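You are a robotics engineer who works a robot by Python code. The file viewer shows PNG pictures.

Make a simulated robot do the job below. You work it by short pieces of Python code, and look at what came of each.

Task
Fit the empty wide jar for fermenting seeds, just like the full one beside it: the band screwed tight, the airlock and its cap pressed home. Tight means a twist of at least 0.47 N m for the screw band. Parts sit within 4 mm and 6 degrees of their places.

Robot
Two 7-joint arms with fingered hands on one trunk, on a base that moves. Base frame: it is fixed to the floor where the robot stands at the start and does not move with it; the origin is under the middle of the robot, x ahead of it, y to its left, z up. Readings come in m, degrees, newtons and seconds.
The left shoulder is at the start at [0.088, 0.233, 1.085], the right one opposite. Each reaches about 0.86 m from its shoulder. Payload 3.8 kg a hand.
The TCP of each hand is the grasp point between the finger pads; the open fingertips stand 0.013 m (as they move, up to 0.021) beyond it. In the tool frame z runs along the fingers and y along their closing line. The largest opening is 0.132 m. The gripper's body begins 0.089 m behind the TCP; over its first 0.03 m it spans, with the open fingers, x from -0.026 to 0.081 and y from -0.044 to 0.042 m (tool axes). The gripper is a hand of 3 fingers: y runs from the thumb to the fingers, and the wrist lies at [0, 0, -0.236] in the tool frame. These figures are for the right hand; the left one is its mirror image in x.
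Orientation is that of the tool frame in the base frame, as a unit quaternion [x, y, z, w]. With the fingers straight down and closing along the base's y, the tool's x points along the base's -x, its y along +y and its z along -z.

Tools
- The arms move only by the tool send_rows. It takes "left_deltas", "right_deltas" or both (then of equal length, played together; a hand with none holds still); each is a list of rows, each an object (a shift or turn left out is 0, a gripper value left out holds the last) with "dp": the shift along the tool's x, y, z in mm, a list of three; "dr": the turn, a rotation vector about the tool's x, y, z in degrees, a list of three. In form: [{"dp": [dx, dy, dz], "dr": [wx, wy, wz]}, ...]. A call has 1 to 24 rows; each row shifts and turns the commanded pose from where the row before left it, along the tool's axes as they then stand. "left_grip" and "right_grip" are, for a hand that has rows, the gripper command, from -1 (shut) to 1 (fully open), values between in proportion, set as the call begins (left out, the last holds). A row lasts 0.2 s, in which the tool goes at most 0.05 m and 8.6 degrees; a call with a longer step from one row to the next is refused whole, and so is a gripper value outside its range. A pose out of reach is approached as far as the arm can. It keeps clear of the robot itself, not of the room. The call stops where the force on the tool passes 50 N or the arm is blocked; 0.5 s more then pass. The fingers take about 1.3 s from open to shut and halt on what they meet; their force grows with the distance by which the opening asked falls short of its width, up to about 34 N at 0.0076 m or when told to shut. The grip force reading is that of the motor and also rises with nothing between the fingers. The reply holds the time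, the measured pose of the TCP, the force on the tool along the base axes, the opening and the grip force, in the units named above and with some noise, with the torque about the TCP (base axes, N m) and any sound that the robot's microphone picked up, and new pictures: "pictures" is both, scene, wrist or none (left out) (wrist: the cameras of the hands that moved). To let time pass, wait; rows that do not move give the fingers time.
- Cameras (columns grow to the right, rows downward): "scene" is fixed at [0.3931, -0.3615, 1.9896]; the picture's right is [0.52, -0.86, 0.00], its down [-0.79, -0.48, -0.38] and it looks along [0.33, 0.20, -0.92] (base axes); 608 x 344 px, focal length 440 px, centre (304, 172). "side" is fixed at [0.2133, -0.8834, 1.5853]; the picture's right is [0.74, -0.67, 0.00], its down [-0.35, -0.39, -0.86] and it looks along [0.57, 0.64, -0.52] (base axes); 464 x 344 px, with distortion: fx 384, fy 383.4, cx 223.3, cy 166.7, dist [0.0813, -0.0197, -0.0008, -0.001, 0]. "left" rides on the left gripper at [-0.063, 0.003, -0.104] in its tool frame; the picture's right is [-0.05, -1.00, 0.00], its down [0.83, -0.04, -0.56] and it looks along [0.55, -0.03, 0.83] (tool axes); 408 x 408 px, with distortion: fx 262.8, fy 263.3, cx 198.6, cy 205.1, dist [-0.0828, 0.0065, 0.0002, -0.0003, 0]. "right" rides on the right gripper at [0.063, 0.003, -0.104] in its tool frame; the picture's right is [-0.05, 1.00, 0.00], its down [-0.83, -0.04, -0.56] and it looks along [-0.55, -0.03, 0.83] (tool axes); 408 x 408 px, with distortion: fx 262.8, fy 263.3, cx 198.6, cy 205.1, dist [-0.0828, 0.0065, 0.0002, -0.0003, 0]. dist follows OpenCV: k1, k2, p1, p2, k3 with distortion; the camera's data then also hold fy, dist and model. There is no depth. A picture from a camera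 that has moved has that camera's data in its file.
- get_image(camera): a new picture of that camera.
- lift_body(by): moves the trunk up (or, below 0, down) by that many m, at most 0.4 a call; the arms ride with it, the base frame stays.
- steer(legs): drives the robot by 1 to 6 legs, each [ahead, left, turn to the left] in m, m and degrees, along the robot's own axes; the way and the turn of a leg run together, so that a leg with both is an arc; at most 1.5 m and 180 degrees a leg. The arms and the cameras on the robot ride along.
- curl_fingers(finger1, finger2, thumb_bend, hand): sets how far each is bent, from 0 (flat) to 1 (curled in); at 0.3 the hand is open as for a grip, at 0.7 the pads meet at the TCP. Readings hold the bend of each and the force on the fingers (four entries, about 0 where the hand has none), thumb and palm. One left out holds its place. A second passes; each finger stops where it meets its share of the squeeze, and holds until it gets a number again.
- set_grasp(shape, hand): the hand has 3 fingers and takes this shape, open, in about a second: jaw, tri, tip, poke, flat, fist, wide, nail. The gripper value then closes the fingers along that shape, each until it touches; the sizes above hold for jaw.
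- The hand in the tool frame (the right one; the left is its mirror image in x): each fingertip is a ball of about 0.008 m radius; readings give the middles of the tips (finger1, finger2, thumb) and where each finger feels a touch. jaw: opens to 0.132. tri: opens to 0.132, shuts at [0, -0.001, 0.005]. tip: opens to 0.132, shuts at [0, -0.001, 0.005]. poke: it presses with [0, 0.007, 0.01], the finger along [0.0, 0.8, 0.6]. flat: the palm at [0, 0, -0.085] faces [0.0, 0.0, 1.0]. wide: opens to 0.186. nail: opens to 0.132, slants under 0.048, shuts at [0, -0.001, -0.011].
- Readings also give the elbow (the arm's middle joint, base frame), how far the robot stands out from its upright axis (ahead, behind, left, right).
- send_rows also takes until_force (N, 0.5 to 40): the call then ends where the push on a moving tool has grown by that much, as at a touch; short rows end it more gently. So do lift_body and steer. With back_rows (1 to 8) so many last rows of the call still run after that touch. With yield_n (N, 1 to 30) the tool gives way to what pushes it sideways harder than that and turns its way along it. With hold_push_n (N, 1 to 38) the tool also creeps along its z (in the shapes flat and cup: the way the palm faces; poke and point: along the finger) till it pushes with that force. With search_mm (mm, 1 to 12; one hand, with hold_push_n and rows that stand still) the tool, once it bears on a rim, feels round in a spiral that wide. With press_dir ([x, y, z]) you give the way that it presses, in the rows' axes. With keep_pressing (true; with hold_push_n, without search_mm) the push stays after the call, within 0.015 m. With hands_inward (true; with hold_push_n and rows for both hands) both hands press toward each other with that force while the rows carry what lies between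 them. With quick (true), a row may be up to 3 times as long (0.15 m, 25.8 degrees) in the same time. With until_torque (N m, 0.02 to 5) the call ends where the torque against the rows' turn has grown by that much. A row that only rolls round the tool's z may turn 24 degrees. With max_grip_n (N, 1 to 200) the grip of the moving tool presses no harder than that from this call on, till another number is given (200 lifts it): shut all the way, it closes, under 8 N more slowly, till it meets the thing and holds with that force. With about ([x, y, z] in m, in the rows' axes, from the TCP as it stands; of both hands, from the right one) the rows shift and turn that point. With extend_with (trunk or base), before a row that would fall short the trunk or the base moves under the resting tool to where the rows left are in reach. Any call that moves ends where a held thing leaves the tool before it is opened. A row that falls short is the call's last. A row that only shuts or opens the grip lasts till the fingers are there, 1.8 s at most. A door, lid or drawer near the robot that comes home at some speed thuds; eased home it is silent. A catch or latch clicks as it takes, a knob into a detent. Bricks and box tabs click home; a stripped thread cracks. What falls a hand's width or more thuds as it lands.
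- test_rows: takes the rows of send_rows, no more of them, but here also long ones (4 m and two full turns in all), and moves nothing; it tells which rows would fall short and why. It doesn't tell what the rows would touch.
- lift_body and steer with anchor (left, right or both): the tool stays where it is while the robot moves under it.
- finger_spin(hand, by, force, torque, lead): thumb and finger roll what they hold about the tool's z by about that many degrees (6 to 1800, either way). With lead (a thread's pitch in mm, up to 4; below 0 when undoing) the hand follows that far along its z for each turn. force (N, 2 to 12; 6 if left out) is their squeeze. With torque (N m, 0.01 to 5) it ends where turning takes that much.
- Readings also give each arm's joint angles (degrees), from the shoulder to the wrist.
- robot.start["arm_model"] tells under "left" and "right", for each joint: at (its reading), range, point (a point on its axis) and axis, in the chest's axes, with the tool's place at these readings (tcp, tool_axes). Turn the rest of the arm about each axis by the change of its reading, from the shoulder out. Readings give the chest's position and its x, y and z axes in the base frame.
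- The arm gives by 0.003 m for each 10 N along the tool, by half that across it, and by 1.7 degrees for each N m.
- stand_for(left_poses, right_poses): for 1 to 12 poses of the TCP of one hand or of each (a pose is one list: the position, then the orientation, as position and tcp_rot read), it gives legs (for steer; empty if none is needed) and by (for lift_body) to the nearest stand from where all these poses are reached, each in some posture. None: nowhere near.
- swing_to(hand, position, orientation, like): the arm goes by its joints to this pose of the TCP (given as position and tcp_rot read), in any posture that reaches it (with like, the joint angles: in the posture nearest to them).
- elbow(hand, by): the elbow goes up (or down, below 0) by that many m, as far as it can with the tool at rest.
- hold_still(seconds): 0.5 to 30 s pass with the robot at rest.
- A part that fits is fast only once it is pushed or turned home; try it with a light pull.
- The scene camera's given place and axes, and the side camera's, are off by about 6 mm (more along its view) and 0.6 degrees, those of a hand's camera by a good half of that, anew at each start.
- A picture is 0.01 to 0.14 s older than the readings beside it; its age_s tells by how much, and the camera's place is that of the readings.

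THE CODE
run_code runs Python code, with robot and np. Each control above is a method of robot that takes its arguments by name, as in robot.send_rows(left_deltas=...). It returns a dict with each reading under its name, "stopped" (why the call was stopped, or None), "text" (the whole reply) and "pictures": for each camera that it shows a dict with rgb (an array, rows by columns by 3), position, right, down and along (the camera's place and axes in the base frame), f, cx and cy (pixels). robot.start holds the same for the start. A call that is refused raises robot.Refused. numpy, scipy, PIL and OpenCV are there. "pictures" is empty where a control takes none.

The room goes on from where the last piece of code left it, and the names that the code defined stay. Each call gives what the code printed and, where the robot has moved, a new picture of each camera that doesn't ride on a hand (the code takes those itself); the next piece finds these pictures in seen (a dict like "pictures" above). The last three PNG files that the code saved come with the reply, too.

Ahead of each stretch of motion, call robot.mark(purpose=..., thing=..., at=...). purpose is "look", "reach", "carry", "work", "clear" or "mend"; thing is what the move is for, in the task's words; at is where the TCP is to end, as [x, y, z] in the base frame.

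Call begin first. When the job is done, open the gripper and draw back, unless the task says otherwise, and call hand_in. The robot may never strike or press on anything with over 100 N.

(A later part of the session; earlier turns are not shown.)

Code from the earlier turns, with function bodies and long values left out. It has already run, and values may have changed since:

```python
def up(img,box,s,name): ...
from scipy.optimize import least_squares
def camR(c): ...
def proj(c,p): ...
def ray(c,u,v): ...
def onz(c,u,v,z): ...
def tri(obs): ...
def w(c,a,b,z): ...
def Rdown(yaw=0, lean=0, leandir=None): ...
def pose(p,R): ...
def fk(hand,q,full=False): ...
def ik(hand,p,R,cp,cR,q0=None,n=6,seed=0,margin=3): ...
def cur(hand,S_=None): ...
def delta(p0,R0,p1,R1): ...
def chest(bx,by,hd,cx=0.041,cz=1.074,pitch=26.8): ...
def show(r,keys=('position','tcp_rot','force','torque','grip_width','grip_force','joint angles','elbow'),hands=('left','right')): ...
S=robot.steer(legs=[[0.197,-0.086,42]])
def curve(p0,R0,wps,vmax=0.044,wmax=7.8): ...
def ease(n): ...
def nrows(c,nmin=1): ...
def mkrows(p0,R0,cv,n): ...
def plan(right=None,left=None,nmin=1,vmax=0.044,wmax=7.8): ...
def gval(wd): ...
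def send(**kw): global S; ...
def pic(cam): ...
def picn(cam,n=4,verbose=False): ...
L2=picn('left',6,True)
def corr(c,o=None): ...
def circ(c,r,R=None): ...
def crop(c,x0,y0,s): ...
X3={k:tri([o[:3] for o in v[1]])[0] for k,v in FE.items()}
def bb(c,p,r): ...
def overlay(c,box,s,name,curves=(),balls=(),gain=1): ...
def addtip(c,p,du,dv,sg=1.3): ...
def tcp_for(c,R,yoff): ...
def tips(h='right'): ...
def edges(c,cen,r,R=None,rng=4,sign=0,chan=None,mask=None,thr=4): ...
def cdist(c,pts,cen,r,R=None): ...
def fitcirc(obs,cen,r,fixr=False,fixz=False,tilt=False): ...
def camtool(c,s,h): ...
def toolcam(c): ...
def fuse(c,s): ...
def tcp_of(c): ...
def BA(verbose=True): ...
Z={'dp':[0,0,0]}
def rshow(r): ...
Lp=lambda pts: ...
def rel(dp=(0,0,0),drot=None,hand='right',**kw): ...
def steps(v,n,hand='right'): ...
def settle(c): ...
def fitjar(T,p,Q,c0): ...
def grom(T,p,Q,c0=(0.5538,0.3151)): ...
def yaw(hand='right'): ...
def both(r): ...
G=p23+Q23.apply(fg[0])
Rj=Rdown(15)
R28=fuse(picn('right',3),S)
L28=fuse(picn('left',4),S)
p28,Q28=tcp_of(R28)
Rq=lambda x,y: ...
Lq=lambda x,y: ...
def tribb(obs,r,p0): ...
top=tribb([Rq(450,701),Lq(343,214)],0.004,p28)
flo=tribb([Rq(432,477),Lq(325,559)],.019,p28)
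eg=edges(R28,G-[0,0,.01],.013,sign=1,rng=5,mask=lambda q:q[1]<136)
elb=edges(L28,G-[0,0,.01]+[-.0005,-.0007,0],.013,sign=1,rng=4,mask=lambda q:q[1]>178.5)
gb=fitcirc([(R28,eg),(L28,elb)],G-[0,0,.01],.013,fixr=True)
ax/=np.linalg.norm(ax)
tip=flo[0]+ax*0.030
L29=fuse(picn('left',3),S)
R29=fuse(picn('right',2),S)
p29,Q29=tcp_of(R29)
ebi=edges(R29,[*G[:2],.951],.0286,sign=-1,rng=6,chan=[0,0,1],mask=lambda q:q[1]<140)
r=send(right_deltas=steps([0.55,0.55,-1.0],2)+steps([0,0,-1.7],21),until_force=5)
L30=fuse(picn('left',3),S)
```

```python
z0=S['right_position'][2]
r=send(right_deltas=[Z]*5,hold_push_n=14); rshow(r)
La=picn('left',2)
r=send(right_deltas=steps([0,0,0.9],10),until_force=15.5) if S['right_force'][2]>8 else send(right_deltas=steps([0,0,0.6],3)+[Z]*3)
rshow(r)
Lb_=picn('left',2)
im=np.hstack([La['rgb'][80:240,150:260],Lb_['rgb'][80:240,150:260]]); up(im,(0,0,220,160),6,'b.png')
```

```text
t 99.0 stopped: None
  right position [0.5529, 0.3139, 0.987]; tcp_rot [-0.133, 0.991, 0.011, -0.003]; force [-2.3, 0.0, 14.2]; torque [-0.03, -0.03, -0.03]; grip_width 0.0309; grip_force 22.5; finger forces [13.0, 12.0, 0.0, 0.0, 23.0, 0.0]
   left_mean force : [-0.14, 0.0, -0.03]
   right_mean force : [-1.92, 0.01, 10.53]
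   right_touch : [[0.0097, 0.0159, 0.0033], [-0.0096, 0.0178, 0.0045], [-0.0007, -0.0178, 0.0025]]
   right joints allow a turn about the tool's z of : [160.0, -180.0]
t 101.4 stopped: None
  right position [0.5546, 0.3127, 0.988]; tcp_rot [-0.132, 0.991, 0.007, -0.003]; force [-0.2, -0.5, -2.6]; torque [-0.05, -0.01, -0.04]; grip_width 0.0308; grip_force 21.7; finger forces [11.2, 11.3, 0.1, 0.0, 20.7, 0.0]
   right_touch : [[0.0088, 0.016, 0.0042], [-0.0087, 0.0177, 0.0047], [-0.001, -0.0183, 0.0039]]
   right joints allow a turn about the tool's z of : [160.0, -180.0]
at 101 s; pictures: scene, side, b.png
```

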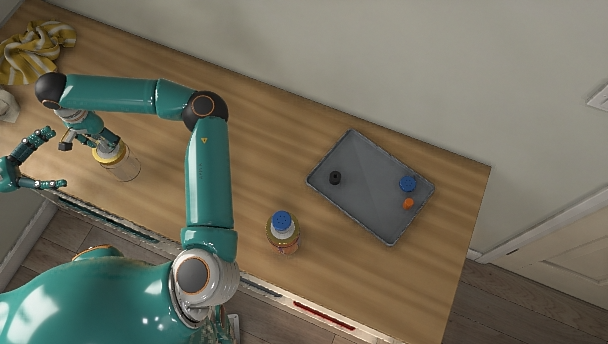

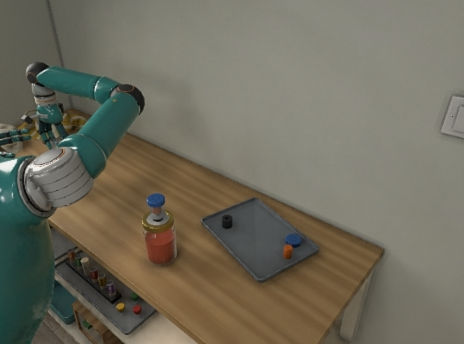

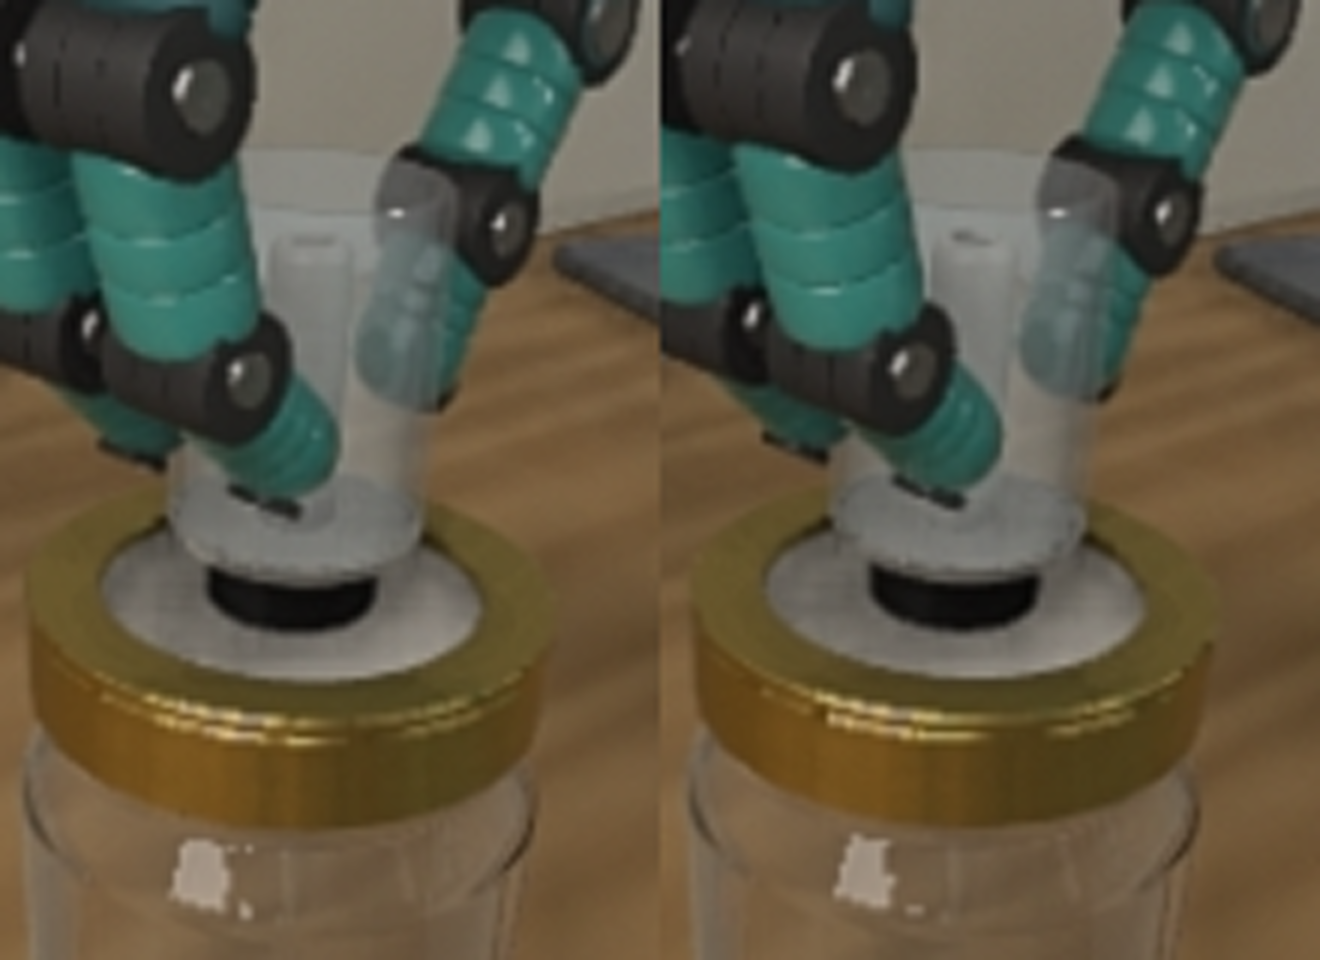

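```python
r=send(right_deltas=steps([0,0,-0.6],2)+[Z,Z]); rshow(r)
robot.mark(purpose='clear',thing='airlock body',at=[0.554,0.313,1.045])
r=send(right_deltas=[Z],right_grip=gval(0.058)); rshow(r)
r=send(right_deltas=steps([0,0,5],1)+steps([0,0,13],3)+steps([0,0,9],1)); rshow(r)
R31=fuse(picn('right',3),S); L31=fuse(picn('left',3),S); settle(R31)
FL=X3['float'].copy(); Rf_=Rdown(-20)
pf=tcp_for([FL[0],FL[1],0.905],Rf_,0.001)
p0,_=cur('right')
pl=plan(right=[(p0+[0.02,-0.025,0.025],Rdown(14)),([0.78,-0.02,1.06],Rdown(0)),(pf+[-0.006,0.03,0.05],Rdown(-18)),(pf,Rf_)])
print(len(pl['right_deltas']),robot.test_rows(**pl)['text'])
robot.mark(purpose='reach',thing='orange airlock float',at=list(map(float,pf)))
r=send(**pl,right_grip=gval(0.046)); show(r,hands=('right',)); print(pf)
R32=fuse(picn('right',3),S); L32=fuse(picn('left',4),S)
overlay(R32,(100,60,340,300),4,'a.png',[circ(FL,.0125),circ([*FL[:2],.823],.0125),circ(X3['cap'],.022)])
overlay(L32,(150,70,260,220),7,'b.png',[np.array([gb[0]+[0,0,z] for z in np.arange(0.01,.07,.002)])])
up(R31['rgb'],(120,70,290,270),5,'c.png')
```

```text
t 102.3 stopped: None
  right position [0.5552, 0.3135, 0.9875]; tcp_rot [-0.132, 0.991, 0.009, -0.003]; force [-0.7, -0.7, -1.8]; torque [-0.02, 0.01, 0.01]; grip_width 0.0308; grip_force 21.4; finger forces [11.5, 11.3, 0.0, 0.0, 20.5, 0.0]
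   left_mean force : [-0.56, -0.35, -0.42]
   right_mean force : [-0.37, 0.17, -1.36]
   right_touch : [[0.0093, 0.0161, 0.0041], [-0.0091, 0.0184, 0.005], [-0.0014, -0.0183, 0.0044]]
   right joints allow a turn about the tool's z of : [160.0, -180.0]
t 103.6 stopped: None
  right position [0.5562, 0.3111, 0.9871]; tcp_rot [-0.133, 0.991, 0.009, -0.003]; force [0.8, 0.3, 0.2]; torque [0.02, -0.01, -0.02]; grip_width 0.0572; grip_force 0.1; finger forces [0.1, 0.0, 0.0, 0.0, 0.0, 0.1]
   left_mean force : [0.12, 0.06, 0.02]
   right_mean force : [-0.37, 0.11, -0.22]
   right joints allow a turn about the tool's z of : [160.0, -180.0]
t 105.1 stopped: None
  right position [0.5539, 0.3143, 1.0407]; tcp_rot [-0.132, 0.991, 0.009, -0.003]; force [-0.2, -0.2, -0.2]; torque [0.0, 0.01, -0.01]; grip_width 0.0575; grip_force 0.0; finger forces [0.0, 0.0, 0.1, 0.0, 0.0, 0.1]
   right joints allow a turn about the tool's z of : [160.0, -180.0]
22 every row is in reach
right fingertips at the last pose, as now bent (base frame): [[0.868, -0.379, 0.902], [0.891, -0.387, 0.902], [0.854, -0.454, 0.903]]
t 109.8 stopped: None
  right position [0.8659, -0.4197, 0.9063]; tcp_rot [0.172, 0.985, 0.0, 0.001]; force [-0.5, 0.4, 0.2]; torque [-0.03, 0.0, 0.03]; grip_width 0.0459; grip_force 0.1; joint angles [89.3, 126.5, -107.1, 75.8, 121.7, -67.4, -69.1]; elbow [0.5825, -0.4001, 1.2406]
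   right joints allow a turn about the tool's z of : [250.0, -100.0]
[ 0.8644 -0.4173  0.905 ]
at 110 s; pictures: scene, side, a.png, b.png, c.png
```

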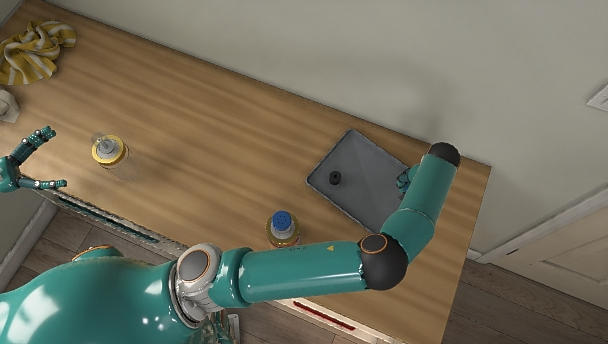

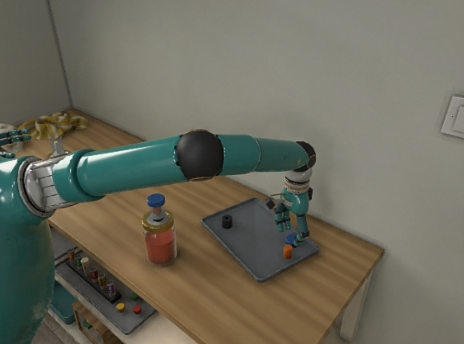

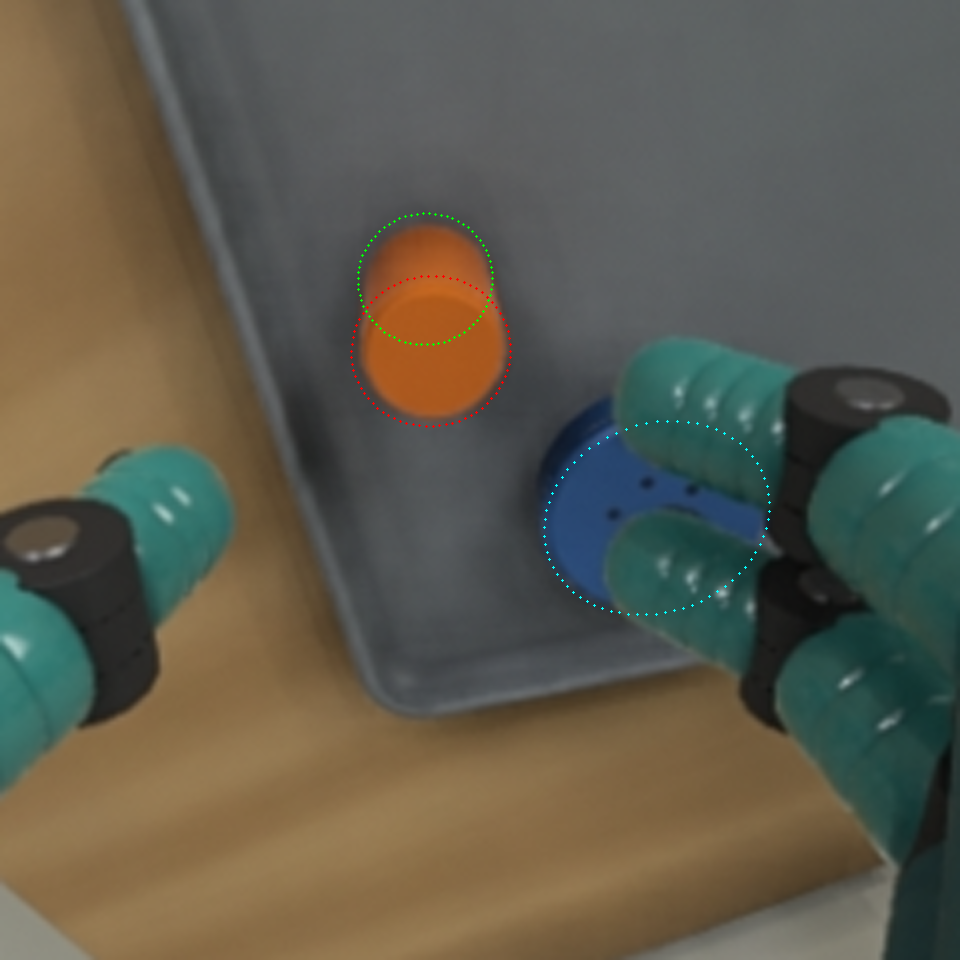

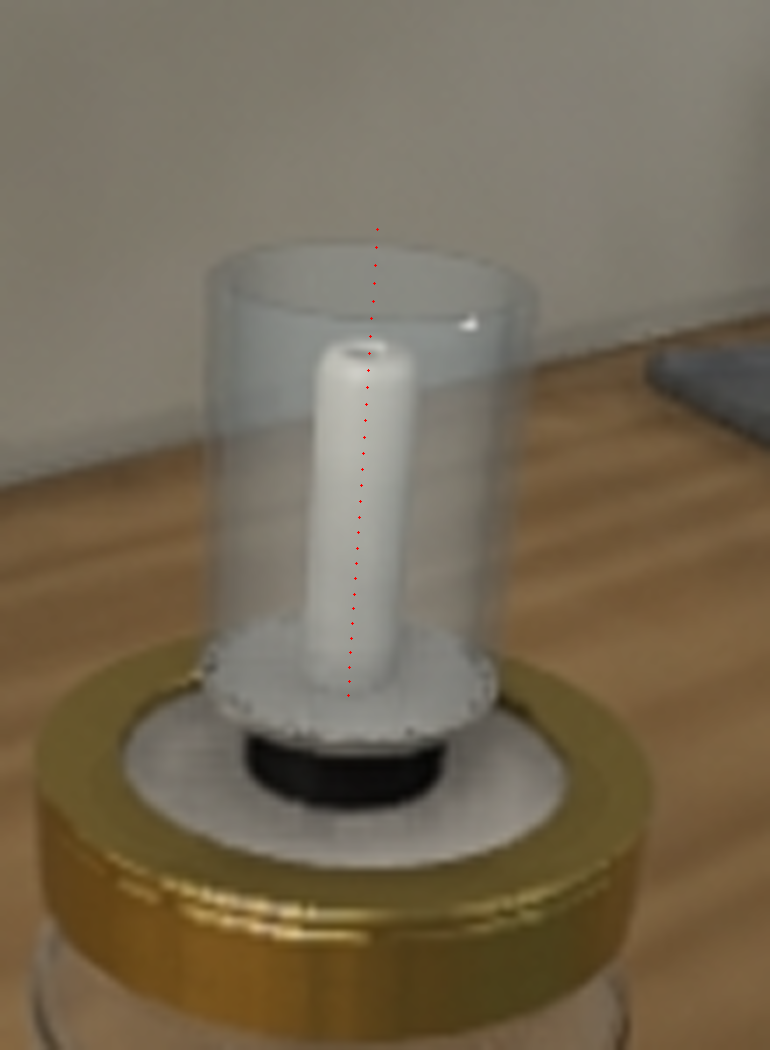

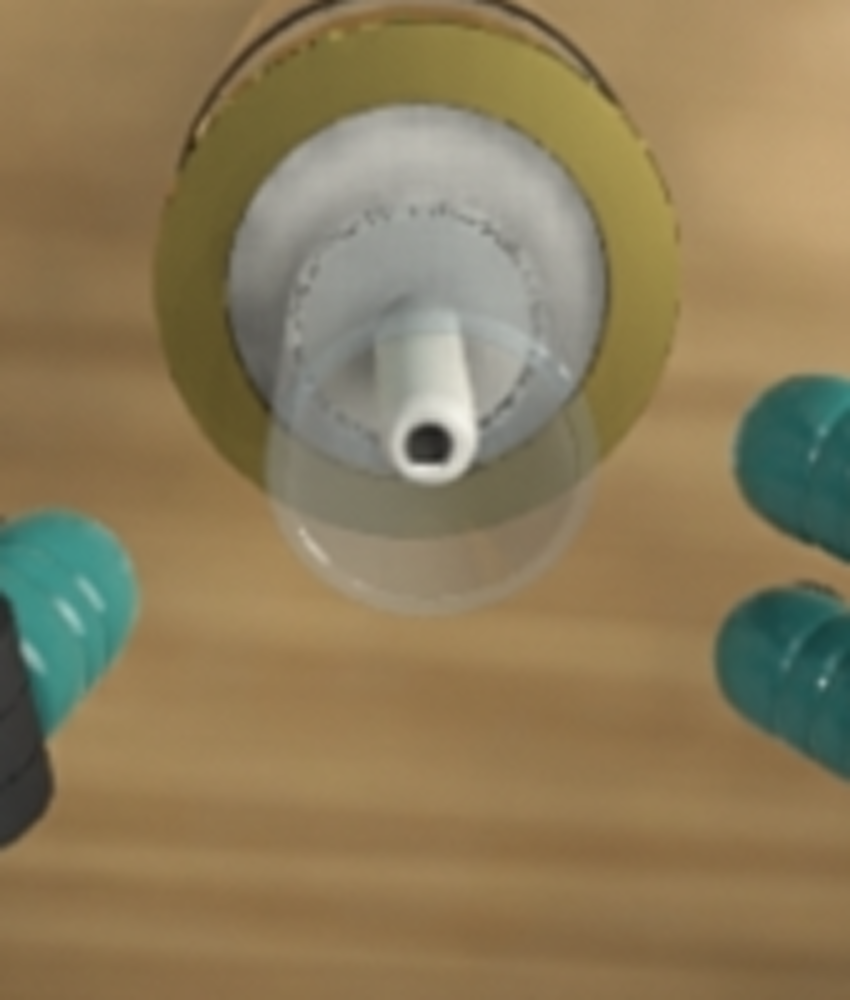

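```python
org=[1,-.3,-1]
settle(R32); p32,Q32=tcp_of(R32)
et=edges(R32,FL,.0115,sign=-1,rng=4,chan=org,mask=lambda q:q[1]>143); 
for z in (0.8555,0.857,0.8585): print(fitcirc([(R32,et)],np.array([*FL[:2],z]),.0115,fixz=True))
eb=edges(R32,[*FL[:2],.823],.0115,sign=-1,rng=4,chan=org,mask=lambda q:q[1]<127); print(fitcirc([(R32,eb)],np.array([*FL[:2],.823]),.0115,fixz=True))
ff=fitcirc([(R32,et)],np.array([*FL[:2],.857]),.0115,fixz=True); FL=ff[0]
pg=tcp_for([FL[0],FL[1],0.860],Rf_,0.0008)
robot.mark(purpose='reach',thing='orange airlock float',at=[float(pg[0]),float(pg[1]),0.855])
r=send(**plan(right=[(pg+[0,0,0.022],Rf_),(pg,Rf_)],vmax=0.009),right_grip=gval(0.036)); rshow(r); print(pg)
R33=fuse(picn('right',2),S); T33=toolcam(R33); p33,Q33=tcp_of(R33); f0=Q33.inv().apply(FL-p33)
et=edges(T33,f0,ff[1],sign=-1,rng=6,chan=org,mask=lambda q:q[1]>proj(corr(T33),f0)[0][1]-3); f1=fitcirc([(T33,et)],f0,ff[1],fixz=True); print(f0,f1,fitcirc([(T33,et)],f0,ff[1],fixr=True))
overlay(T33,(110,100,300,290),5,'a.png',[circ(f1[0],f1[1]),circ(f1[0]+[0,0,.034],f1[1])],[(p,.008) for p in S['right_fingertips']])
```

```text
(array([ 0.8659, -0.4164,  0.8555]), np.float64(0.011292816700385266), array([0., 0.]), 0.10989403812173901)
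(array([ 0.8654, -0.4162,  0.857 ]), np.float64(0.01118645006547227), array([0., 0.]), 0.10989404525073732)
(array([ 0.8648, -0.416 ,  0.8585]), np.float64(0.01108008332634635), array([0., 0.]), 0.10989399119014735)
(array([ 0.8659, -0.4164,  0.823 ]), np.float64(0.011321375193679616), array([0., 0.]), 0.031163055407386252)
t 111.7 stopped: None
  right position [0.8664, -0.414, 0.8575]; tcp_rot [0.177, 0.984, -0.001, 0.002]; force [-0.5, -0.9, -0.7]; torque [0.02, 0.0, 0.03]; grip_width 0.0358; grip_force 0.1; finger forces [0.1, 0.0, 0.0, 0.0, 0.1, 0.1]
   right joints allow a turn about the tool's z of : [240.0, -100.0]
[ 0.8651 -0.417   0.86  ]
[-0.0001 -0.0026  0.0016] (array([-0.    , -0.0017,  0.0016]), np.float64(0.010774319611293118), array([0., 0.]), 0.1250568658989715) (array([-0.0025, -0.0018,  0.0058]), np.float64(0.01118645006547227), array([0., 0.]), 0.1250567843470095)
at 112 s; pictures: scene, side, a.png
```

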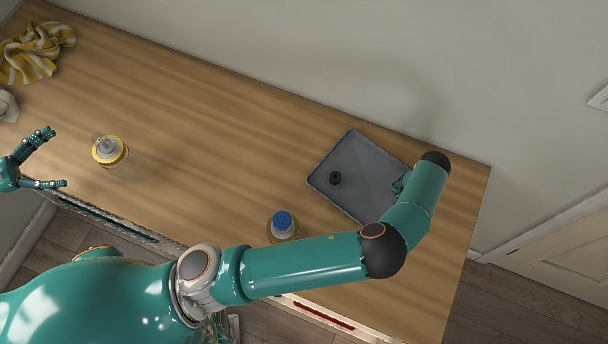

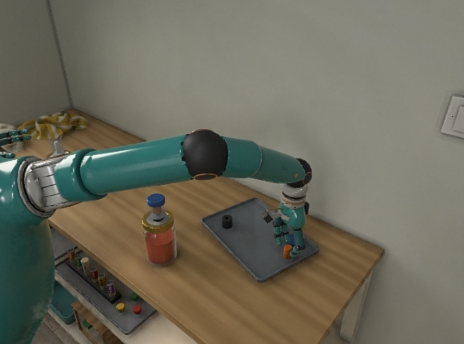

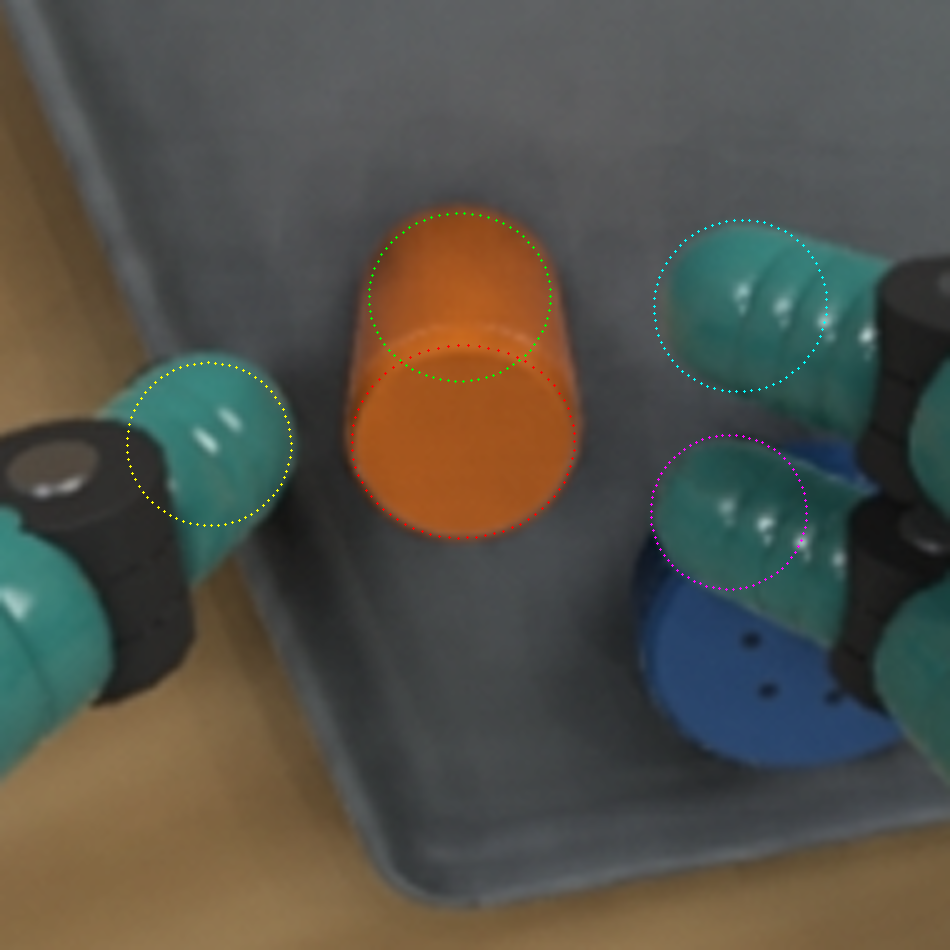

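```python
r=send(right_deltas=[{'dp':[-0.1,-1.1,2]},{'dp':[-0.1,-1.0,1.8]},{'dp':[-0.1,-0.6,1.0]}]); rshow(r)
r=send(right_deltas=[Z],right_grip=-1,max_grip_n=7); rshow(r); print(r['right_fingertips'])
R34=fuse(picn('right',1),S); up(R34['rgb'],(110,100,300,290),5,'a.png')
if 0.008<r['right_grip_width']<0.026 and r['right_finger forces'][4]>2:
    robot.mark(purpose='carry',thing='orange airlock float',at=[0.8655,-0.417,0.895])
    r=send(right_deltas=[{'dp':[0,0,-d]} for d in (3,7,11,12,8)]); rshow(r); print(r['right_fingertips'])
    R35=fuse(picn('right',2),S); up(R35['rgb'],(110,100,300,290),5,'b.png')
```

```text
t 112.7 stopped: None
  right position [0.8658, -0.4172, 0.856]; tcp_rot [0.177, 0.984, -0.001, 0.002]; force [0.7, -0.4, -0.4]; torque [-0.02, -0.01, 0.01]; grip_width 0.0358; grip_force 0.1; finger forces [0.0, 0.1, 0.0, 0.0, 0.1, 0.1]
   right joints allow a turn about the tool's z of : [250.0, -100.0]
t 114.4 stopped: None
  right position [0.8657, -0.4174, 0.8561]; tcp_rot [0.177, 0.984, -0.001, 0.002]; force [0.3, 0.4, -0.6]; torque [0.0, -0.01, 0.0]; grip_width 0.0147; grip_force 5.3; finger forces [2.3, 2.3, 0.0, 0.0, 4.5, 0.0]
   left_mean force : [0.14, 0.03, 0.13]
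   right_mean force : [-0.11, -0.03, 0.22]
   right_touch : [[0.008, 0.0104, 0.0053], [-0.008, 0.0091, 0.0045], [0.0002, -0.0104, 0.0044]]
   right joints allow a turn about the tool's z of : [250.0, -100.0]
[[0.0123, 0.0141, 0.0065], [-0.0118, 0.0147, 0.005], [0.0002, -0.0165, 0.0041]]
t 115.8 stopped: None
  right position [0.8653, -0.4178, 0.8958]; tcp_rot [0.177, 0.984, -0.001, 0.003]; force [-1.0, 0.0, -0.1]; torque [0.0, 0.03, 0.02]; grip_width 0.0156; grip_force 7.4; finger forces [3.3, 3.1, 0.1, 0.0, 6.0, 0.0]
   right_touch : [[0.0062, 0.0099, 0.0058], [-0.0073, 0.0092, 0.0048], [0.0, -0.0099, 0.0038]]
   right joints allow a turn about the tool's z of : [250.0, -100.0]
[[0.0125, 0.0144, 0.006], [-0.0124, 0.014, 0.0046], [0.0002, -0.0165, 0.0041]]
at 116 s; pictures: scene, side, a.png, b.png
```

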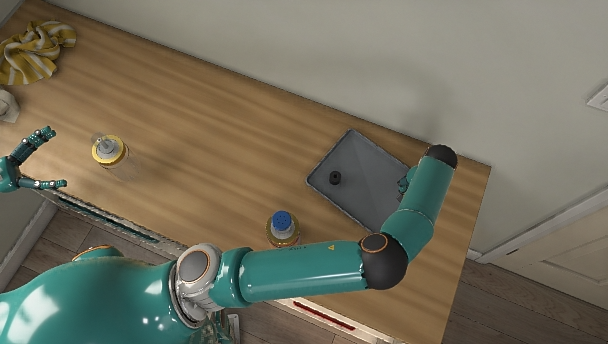

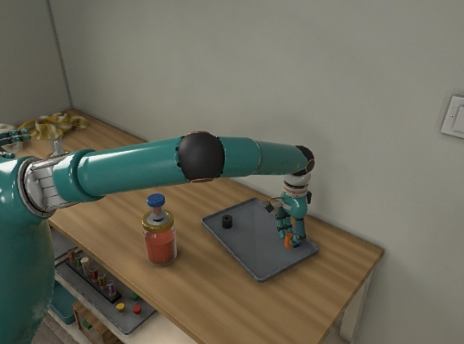

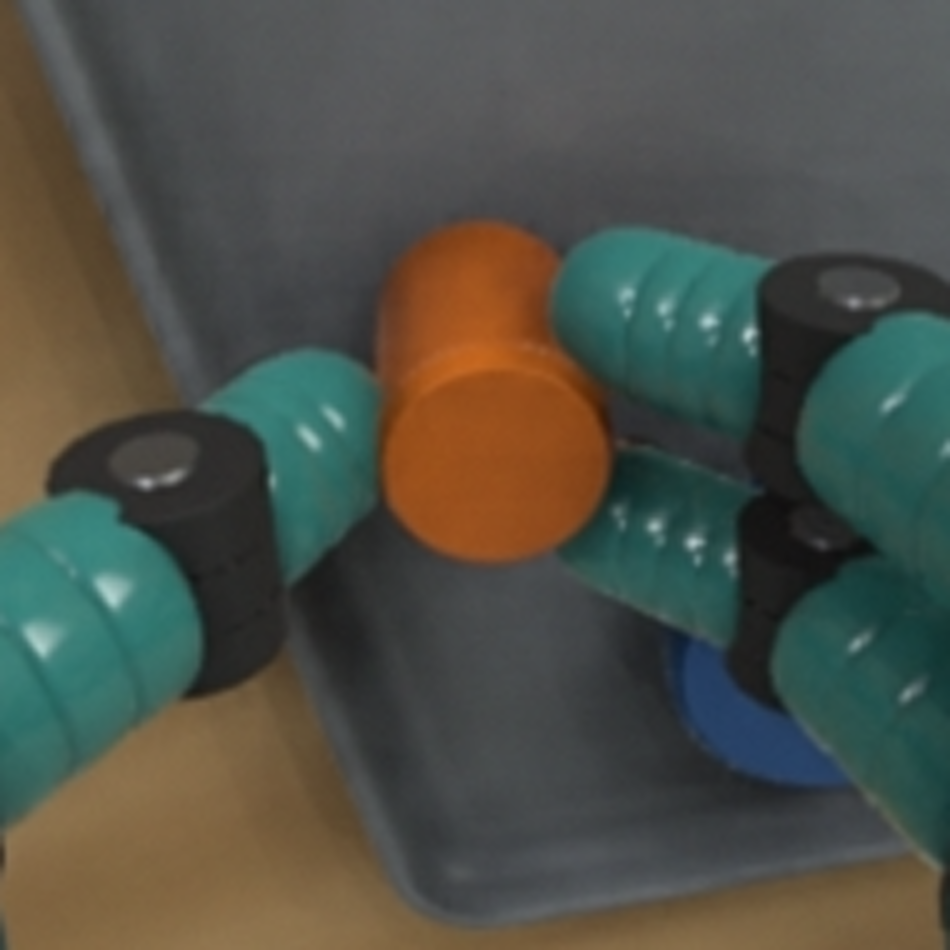

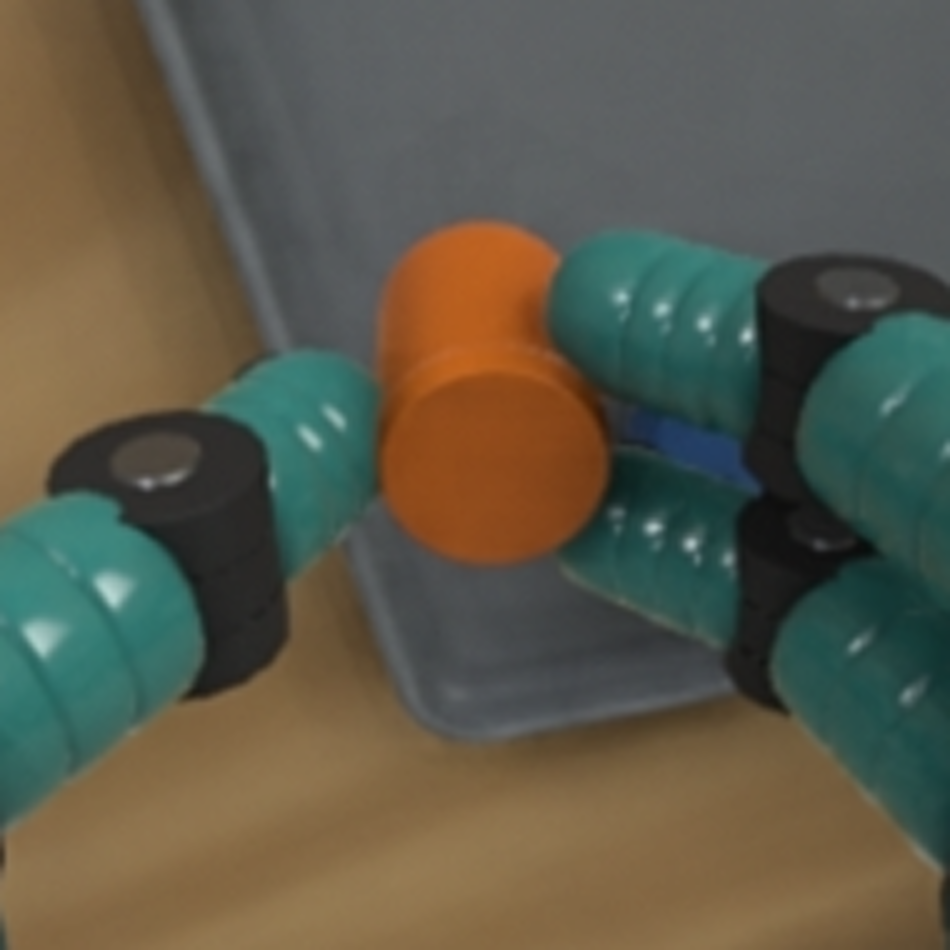

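```python
TB,e_=tribb([(corr(R31),120+430/5,70+443/5),(corr(L32),150+366/7,70+353/7)],.003,np.array([.554,.314,1.003])); print(TB,e_)
RM,e_=tribb([(corr(R31),120+433/5,70+462/5),(corr(L32),150+373/7,70+282/7)],.019,np.array([.554,.314,1.011])); print(RM,e_)
settle(R35)
pt=np.array([TB[0],TB[1],1.059])-Rj.apply([0.0,0.0008,0])
pl=plan(right=[([0.86,-0.37,0.97],Rdown(-17)),([0.80,-0.08,1.07],Rdown(-2)),([0.60,0.27,1.085],Rdown(13)),(pt,Rj)])
print(len(pl['right_deltas']),robot.test_rows(**pl)['text'])
robot.mark(purpose='carry',thing='orange float to the airlock',at=list(map(float,pt)))
r=send(**pl); show(r,hands=('right',)); print(pt)
R36=fuse(picn('right',3),S); L36=fuse(picn('left',4),S); p36,Q36=tcp_of(R36); print(p36)
axis_=np.array([TB+[0,0,z] for z in np.arange(0.0,.06,.002)])
overlay(R36,(120,70,290,250),5.5,'a.png',[circ(TB,.0058),circ(RM,.019),circ(p36+Q36.apply([0,.0008,0]),.0108),circ(p36+Q36.apply([0,.0008,.033]),.0115)])
overlay(L36,(160,10,250,140),8,'b.png',[axis_,circ(RM,.019)])
```

```text
[0.5532 0.3152 1.0037] [-0.01 -0.01 -0.02 -0.01]
[0.5529 0.3152 1.0122] [-0.07 -0.1  -0.15 -0.07]
23 every row is in reach
right fingertips at the last pose, as now bent (base frame): [[0.535, 0.322, 1.057], [0.558, 0.328, 1.057], [0.555, 0.295, 1.058]]
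t 120.9 stopped: None
  right position [0.5493, 0.3123, 1.0627]; tcp_rot [-0.13, 0.991, 0.001, -0.001]; force [-0.4, -0.8, 0.1]; torque [0.02, -0.02, -0.01]; grip_width 0.0147; grip_force 7.4; joint angles [122.6, 37.5, -70.8, 85.6, 106.4, -98.6, 13.7]; elbow [0.6613, 0.0413, 1.2471]
   right_touch : [[0.0064, 0.0104, 0.0042], [-0.0083, 0.0095, 0.0053], [-0.0002, -0.0097, 0.0034]]
   right joints allow a turn about the tool's z of : [190.0, -180.0]
[0.5534 0.3144 1.059 ]
[0.5491 0.3124 1.0625]
at 121 s; pictures: scene, side, a.png, b.png
```

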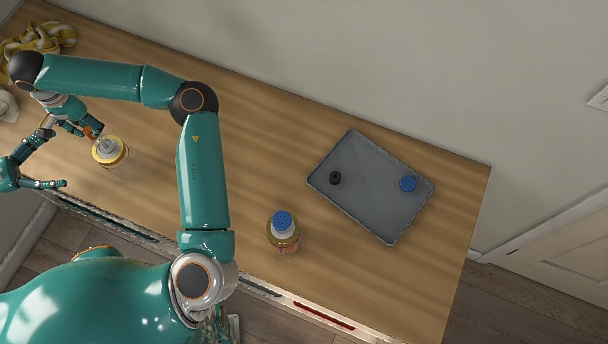

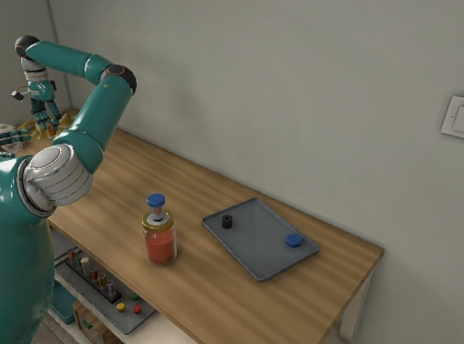

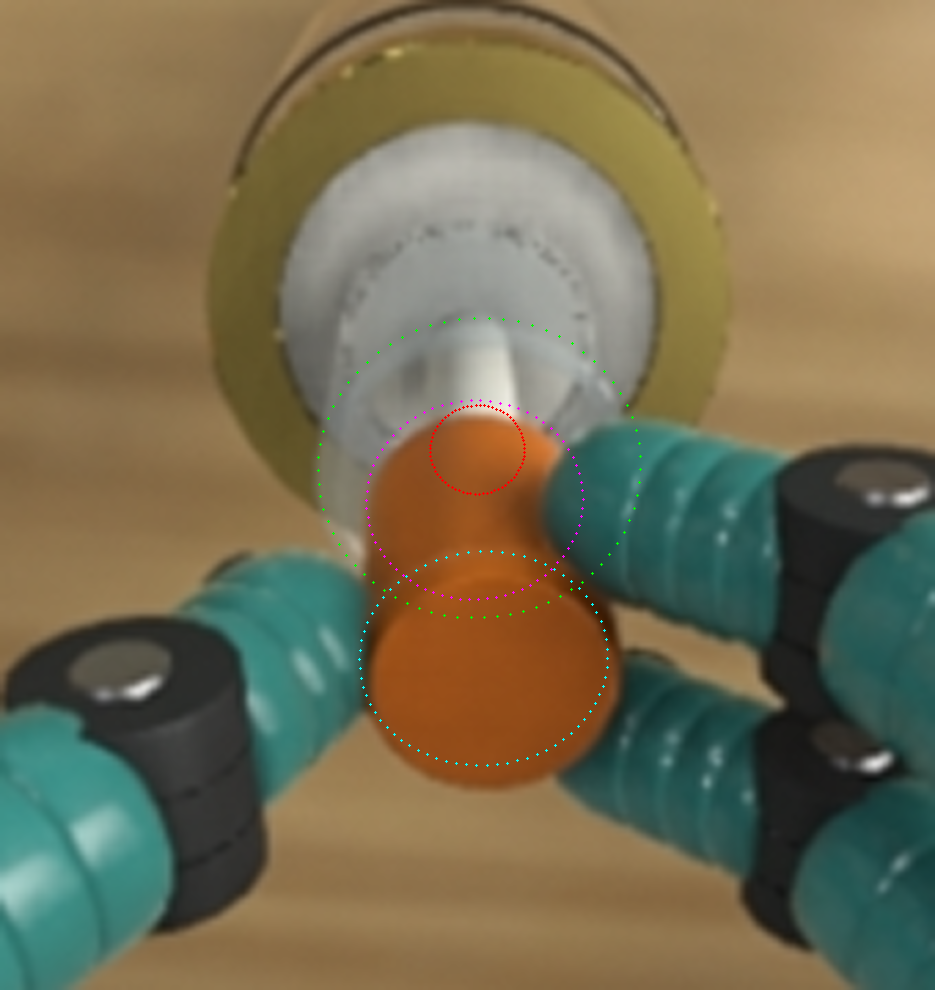

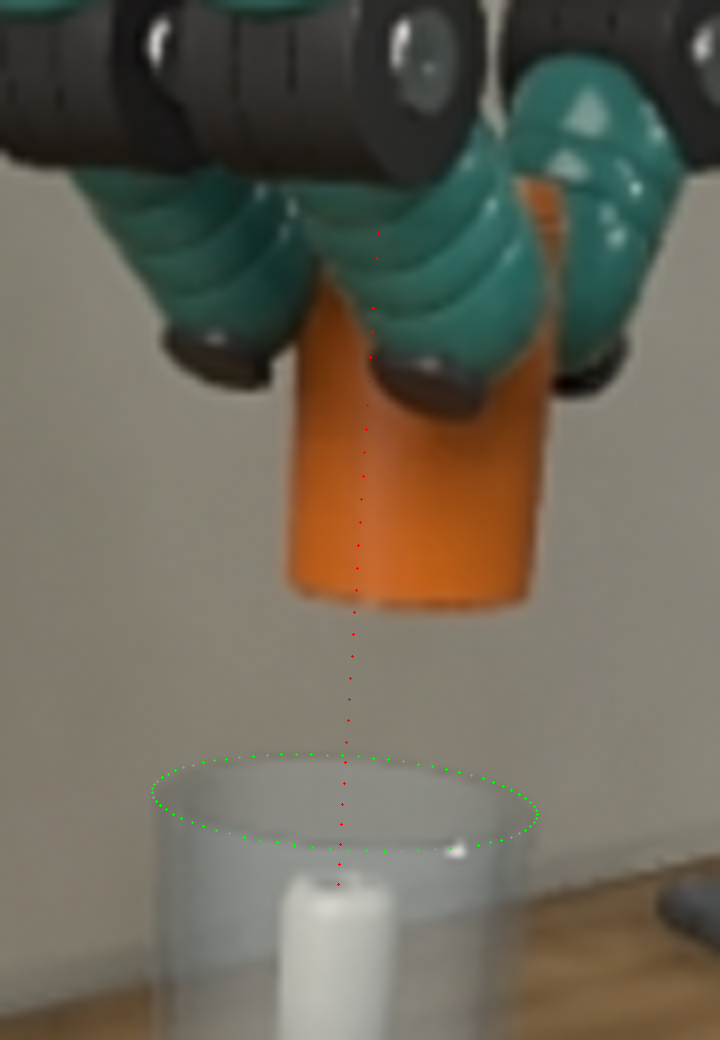

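```python
Rq=lambda x,y:(corr(R36),120+x/5.5,70+y/5.5); Lq=lambda x,y:(corr(L36),160+x/8,10+y/8)
def res(p):
    q=proj(corr(R36),circ(p,.0112)); l=proj(corr(L36),circ(p,.0112))
    return [(q[:,0].min()+q[:,0].max())/2-(120+474/5.5), q[:,1].min()-(70+417/5.5), (l[:,0].min()+l[:,0].max())/2-(160+409/8), l[:,1].max()-(10+611/8)]
s=least_squares(res,p36+[0,0,-.032],x_scale=.001); FB=s.x; print(FB,s.fun)
ft_=onz(*Rq(493,684),FB[2]+.034); print('top',ft_)
ebi=edges(R36,[*G[:2],.951],.0286,sign=-1,rng=6,chan=[0,0,1],mask=lambda q:q[1]<135); print('band inner',fitcirc([(R36,ebi)],np.array([*G[:2],.951]),.0286,fixz=True))
ebi=edges(R31,[*G[:2],.951],.0286,sign=-1,rng=6,chan=[0,0,1],mask=lambda q:q[1]<135); print('band inner 31',fitcirc([(R31,ebi)],np.array([*G[:2],.951]),.0286,fixz=True))
```

```text
[0.549  0.3128 1.0325] [-0.337  -0.4567 -0.7082 -0.2643]
top [0.5484 0.3137 1.0665]
band inner (array([0.5532, 0.3151, 0.951 ]), np.float64(0.028682300691854807), array([0., 0.]), 0.05871910482315787)
band inner 31 (array([0.5529, 0.3153, 0.951 ]), np.float64(0.02871629172139031), array([0., 0.]), 0.04372802443522598)
at 121 s; pictures: none, as the robot has not moved
```

```python
settle(R36)
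robot.mark(purpose='carry',thing='orange float over the airlock tube',at=[0.5535,0.3147,1.028])
r=send(**rel([0.0043,0.0023,-0.017],None,vmax=0.005)); rshow(r)
R37=fuse(picn('right',2),S); L37=fuse(picn('left',3),S); p37,Q37=tcp_of(R37); print(p37)
ebi=edges(R37,[*G[:2],.951],.0286,sign=-1,rng=6,chan=[0,0,1],mask=lambda q:q[1]<135); print('band inner',fitcirc([(R37,ebi)],np.array([*G[:2],.951]),.0286,fixz=True))
print('float bottom',p37+Q37.apply(Q36.inv().apply(FB-p36)))
overlay(L37,(160,30,250,160),8,'b.png',[axis_,circ(RM,.019)])
```

```text
t 122.2 stopped: None
  right position [0.5543, 0.3137, 1.0454]; tcp_rot [-0.13, 0.991, 0.001, -0.001]; force [0.2, 0.5, -0.5]; torque [-0.04, 0.0, 0.0]; grip_width 0.0147; grip_force 7.0; finger forces [3.2, 3.4, 0.0, 0.1, 5.8, 0.0]
   right_touch : [[0.0067, 0.0101, 0.005], [-0.0078, 0.0101, 0.0052], [-0.0006, -0.0101, 0.0038]]
   right joints allow a turn about the tool's z of : [190.0, -180.0]
[0.554  0.3139 1.045 ]
band inner (array([0.5528, 0.3145, 0.951 ]), np.float64(0.028739705174134794), array([0., 0.]), 0.07602479698454143)
float bottom [0.5539 0.3144 1.0151]
at 122 s; pictures: scene, side, b.png
```

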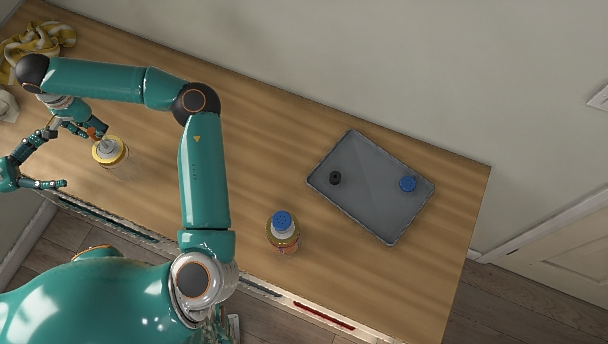

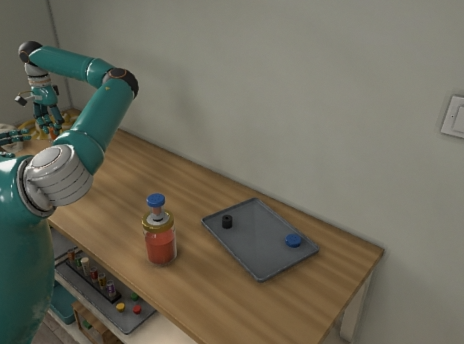

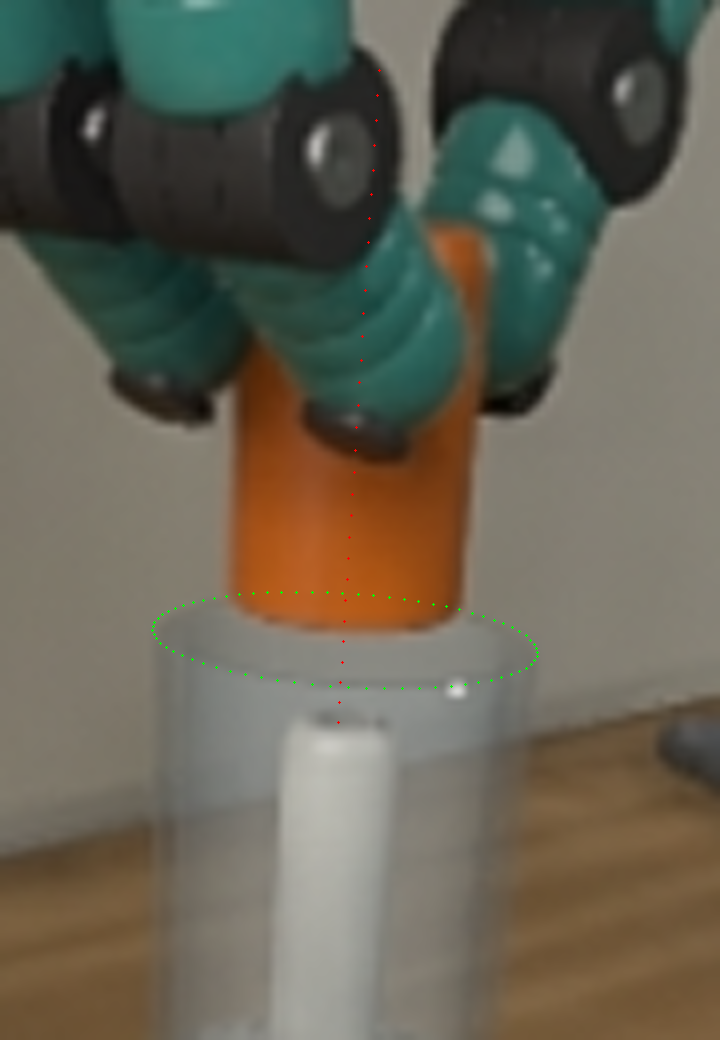

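```python
r=send(right_deltas=steps([-0.1,0.05,-2.4],6)+steps([0,0,-1.1],2),until_force=2.5); rshow(r)
L38=fuse(picn('left',3),S)
overlay(L38,(160,50,250,180),8,'b.png',[axis_,circ(RM,.019)])
```

```text
t 124.1 stopped: None
  right position [0.5532, 0.3149, 1.0279]; tcp_rot [-0.13, 0.991, 0.001, -0.001]; force [0.6, 0.7, -0.1]; torque [-0.01, -0.01, -0.01]; grip_width 0.0147; grip_force 6.8; finger forces [3.3, 3.5, 0.0, 0.0, 5.8, 0.0]
   right_touch : [[0.0072, 0.0101, 0.0046], [-0.0083, 0.0102, 0.0045], [0.0008, -0.0103, 0.0034]]
   right joints allow a turn about the tool's z of : [190.0, -180.0]
at 124 s; pictures: scene, side, b.png
```

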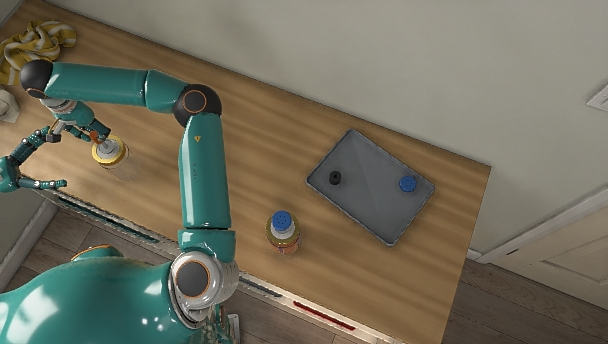

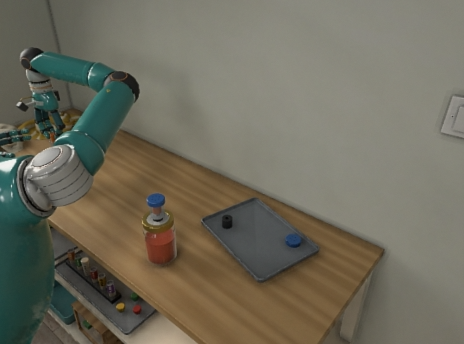

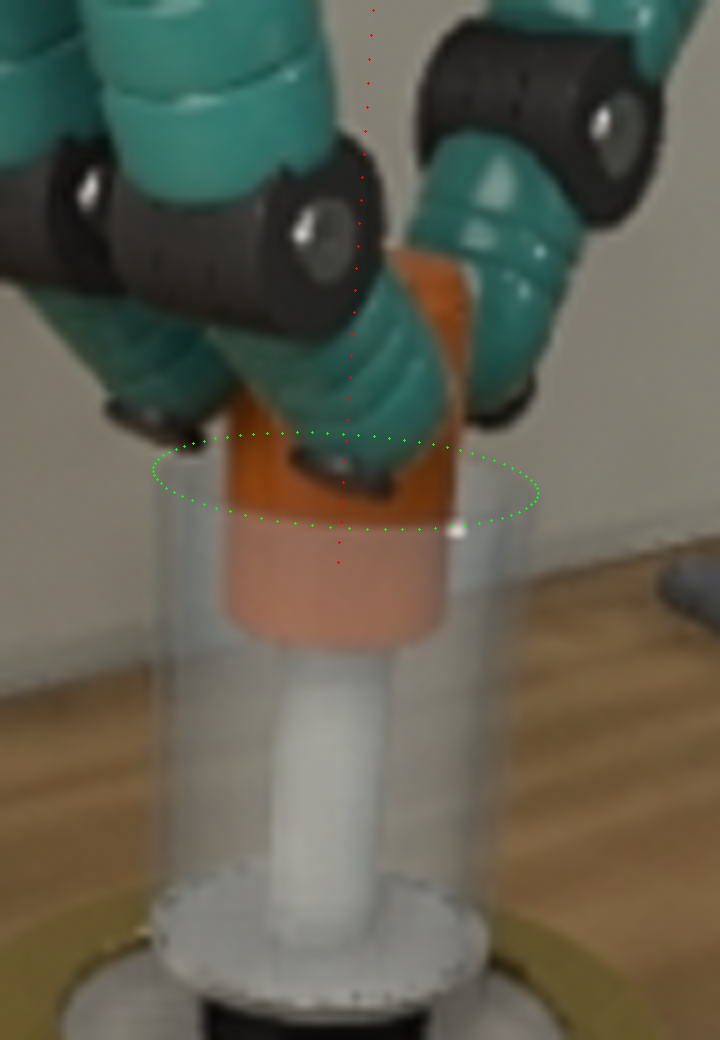

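```python
robot.mark(purpose='clear',thing='orange airlock float',at=[0.553,0.315,1.05])
r=send(right_deltas=[Z],right_grip=gval(0.03)); rshow(r)
L39=fuse(picn('left',3),S); R39=fuse(picn('right',2),S)
overlay(L39,(160,60,250,200),7.5,'b.png',[axis_,circ(RM,.019)])
up(R39['rgb'],(120,70,290,250),5.5,'a.png')
up(L2['rgb'],(350,70,408,130),16,'c.png')
```

```text
t 125.3 stopped: None
  right position [0.5535, 0.3149, 1.0281]; tcp_rot [-0.13, 0.991, 0.002, -0.001]; force [0.1, -0.6, 0.1]; torque [0.03, -0.01, -0.04]; grip_width 0.0296; grip_force 0.1; finger forces [0.0, 0.0, 0.0, 0.1, 0.0, 0.0]
   left_mean force : [-0.05, -0.03, 0.09]
   right_mean force : [-0.15, 0.23, -0.18]
   right joints allow a turn about the tool's z of : [190.0, -180.0]
at 125 s; pictures: scene, side, b.png, a.png, c.png
```

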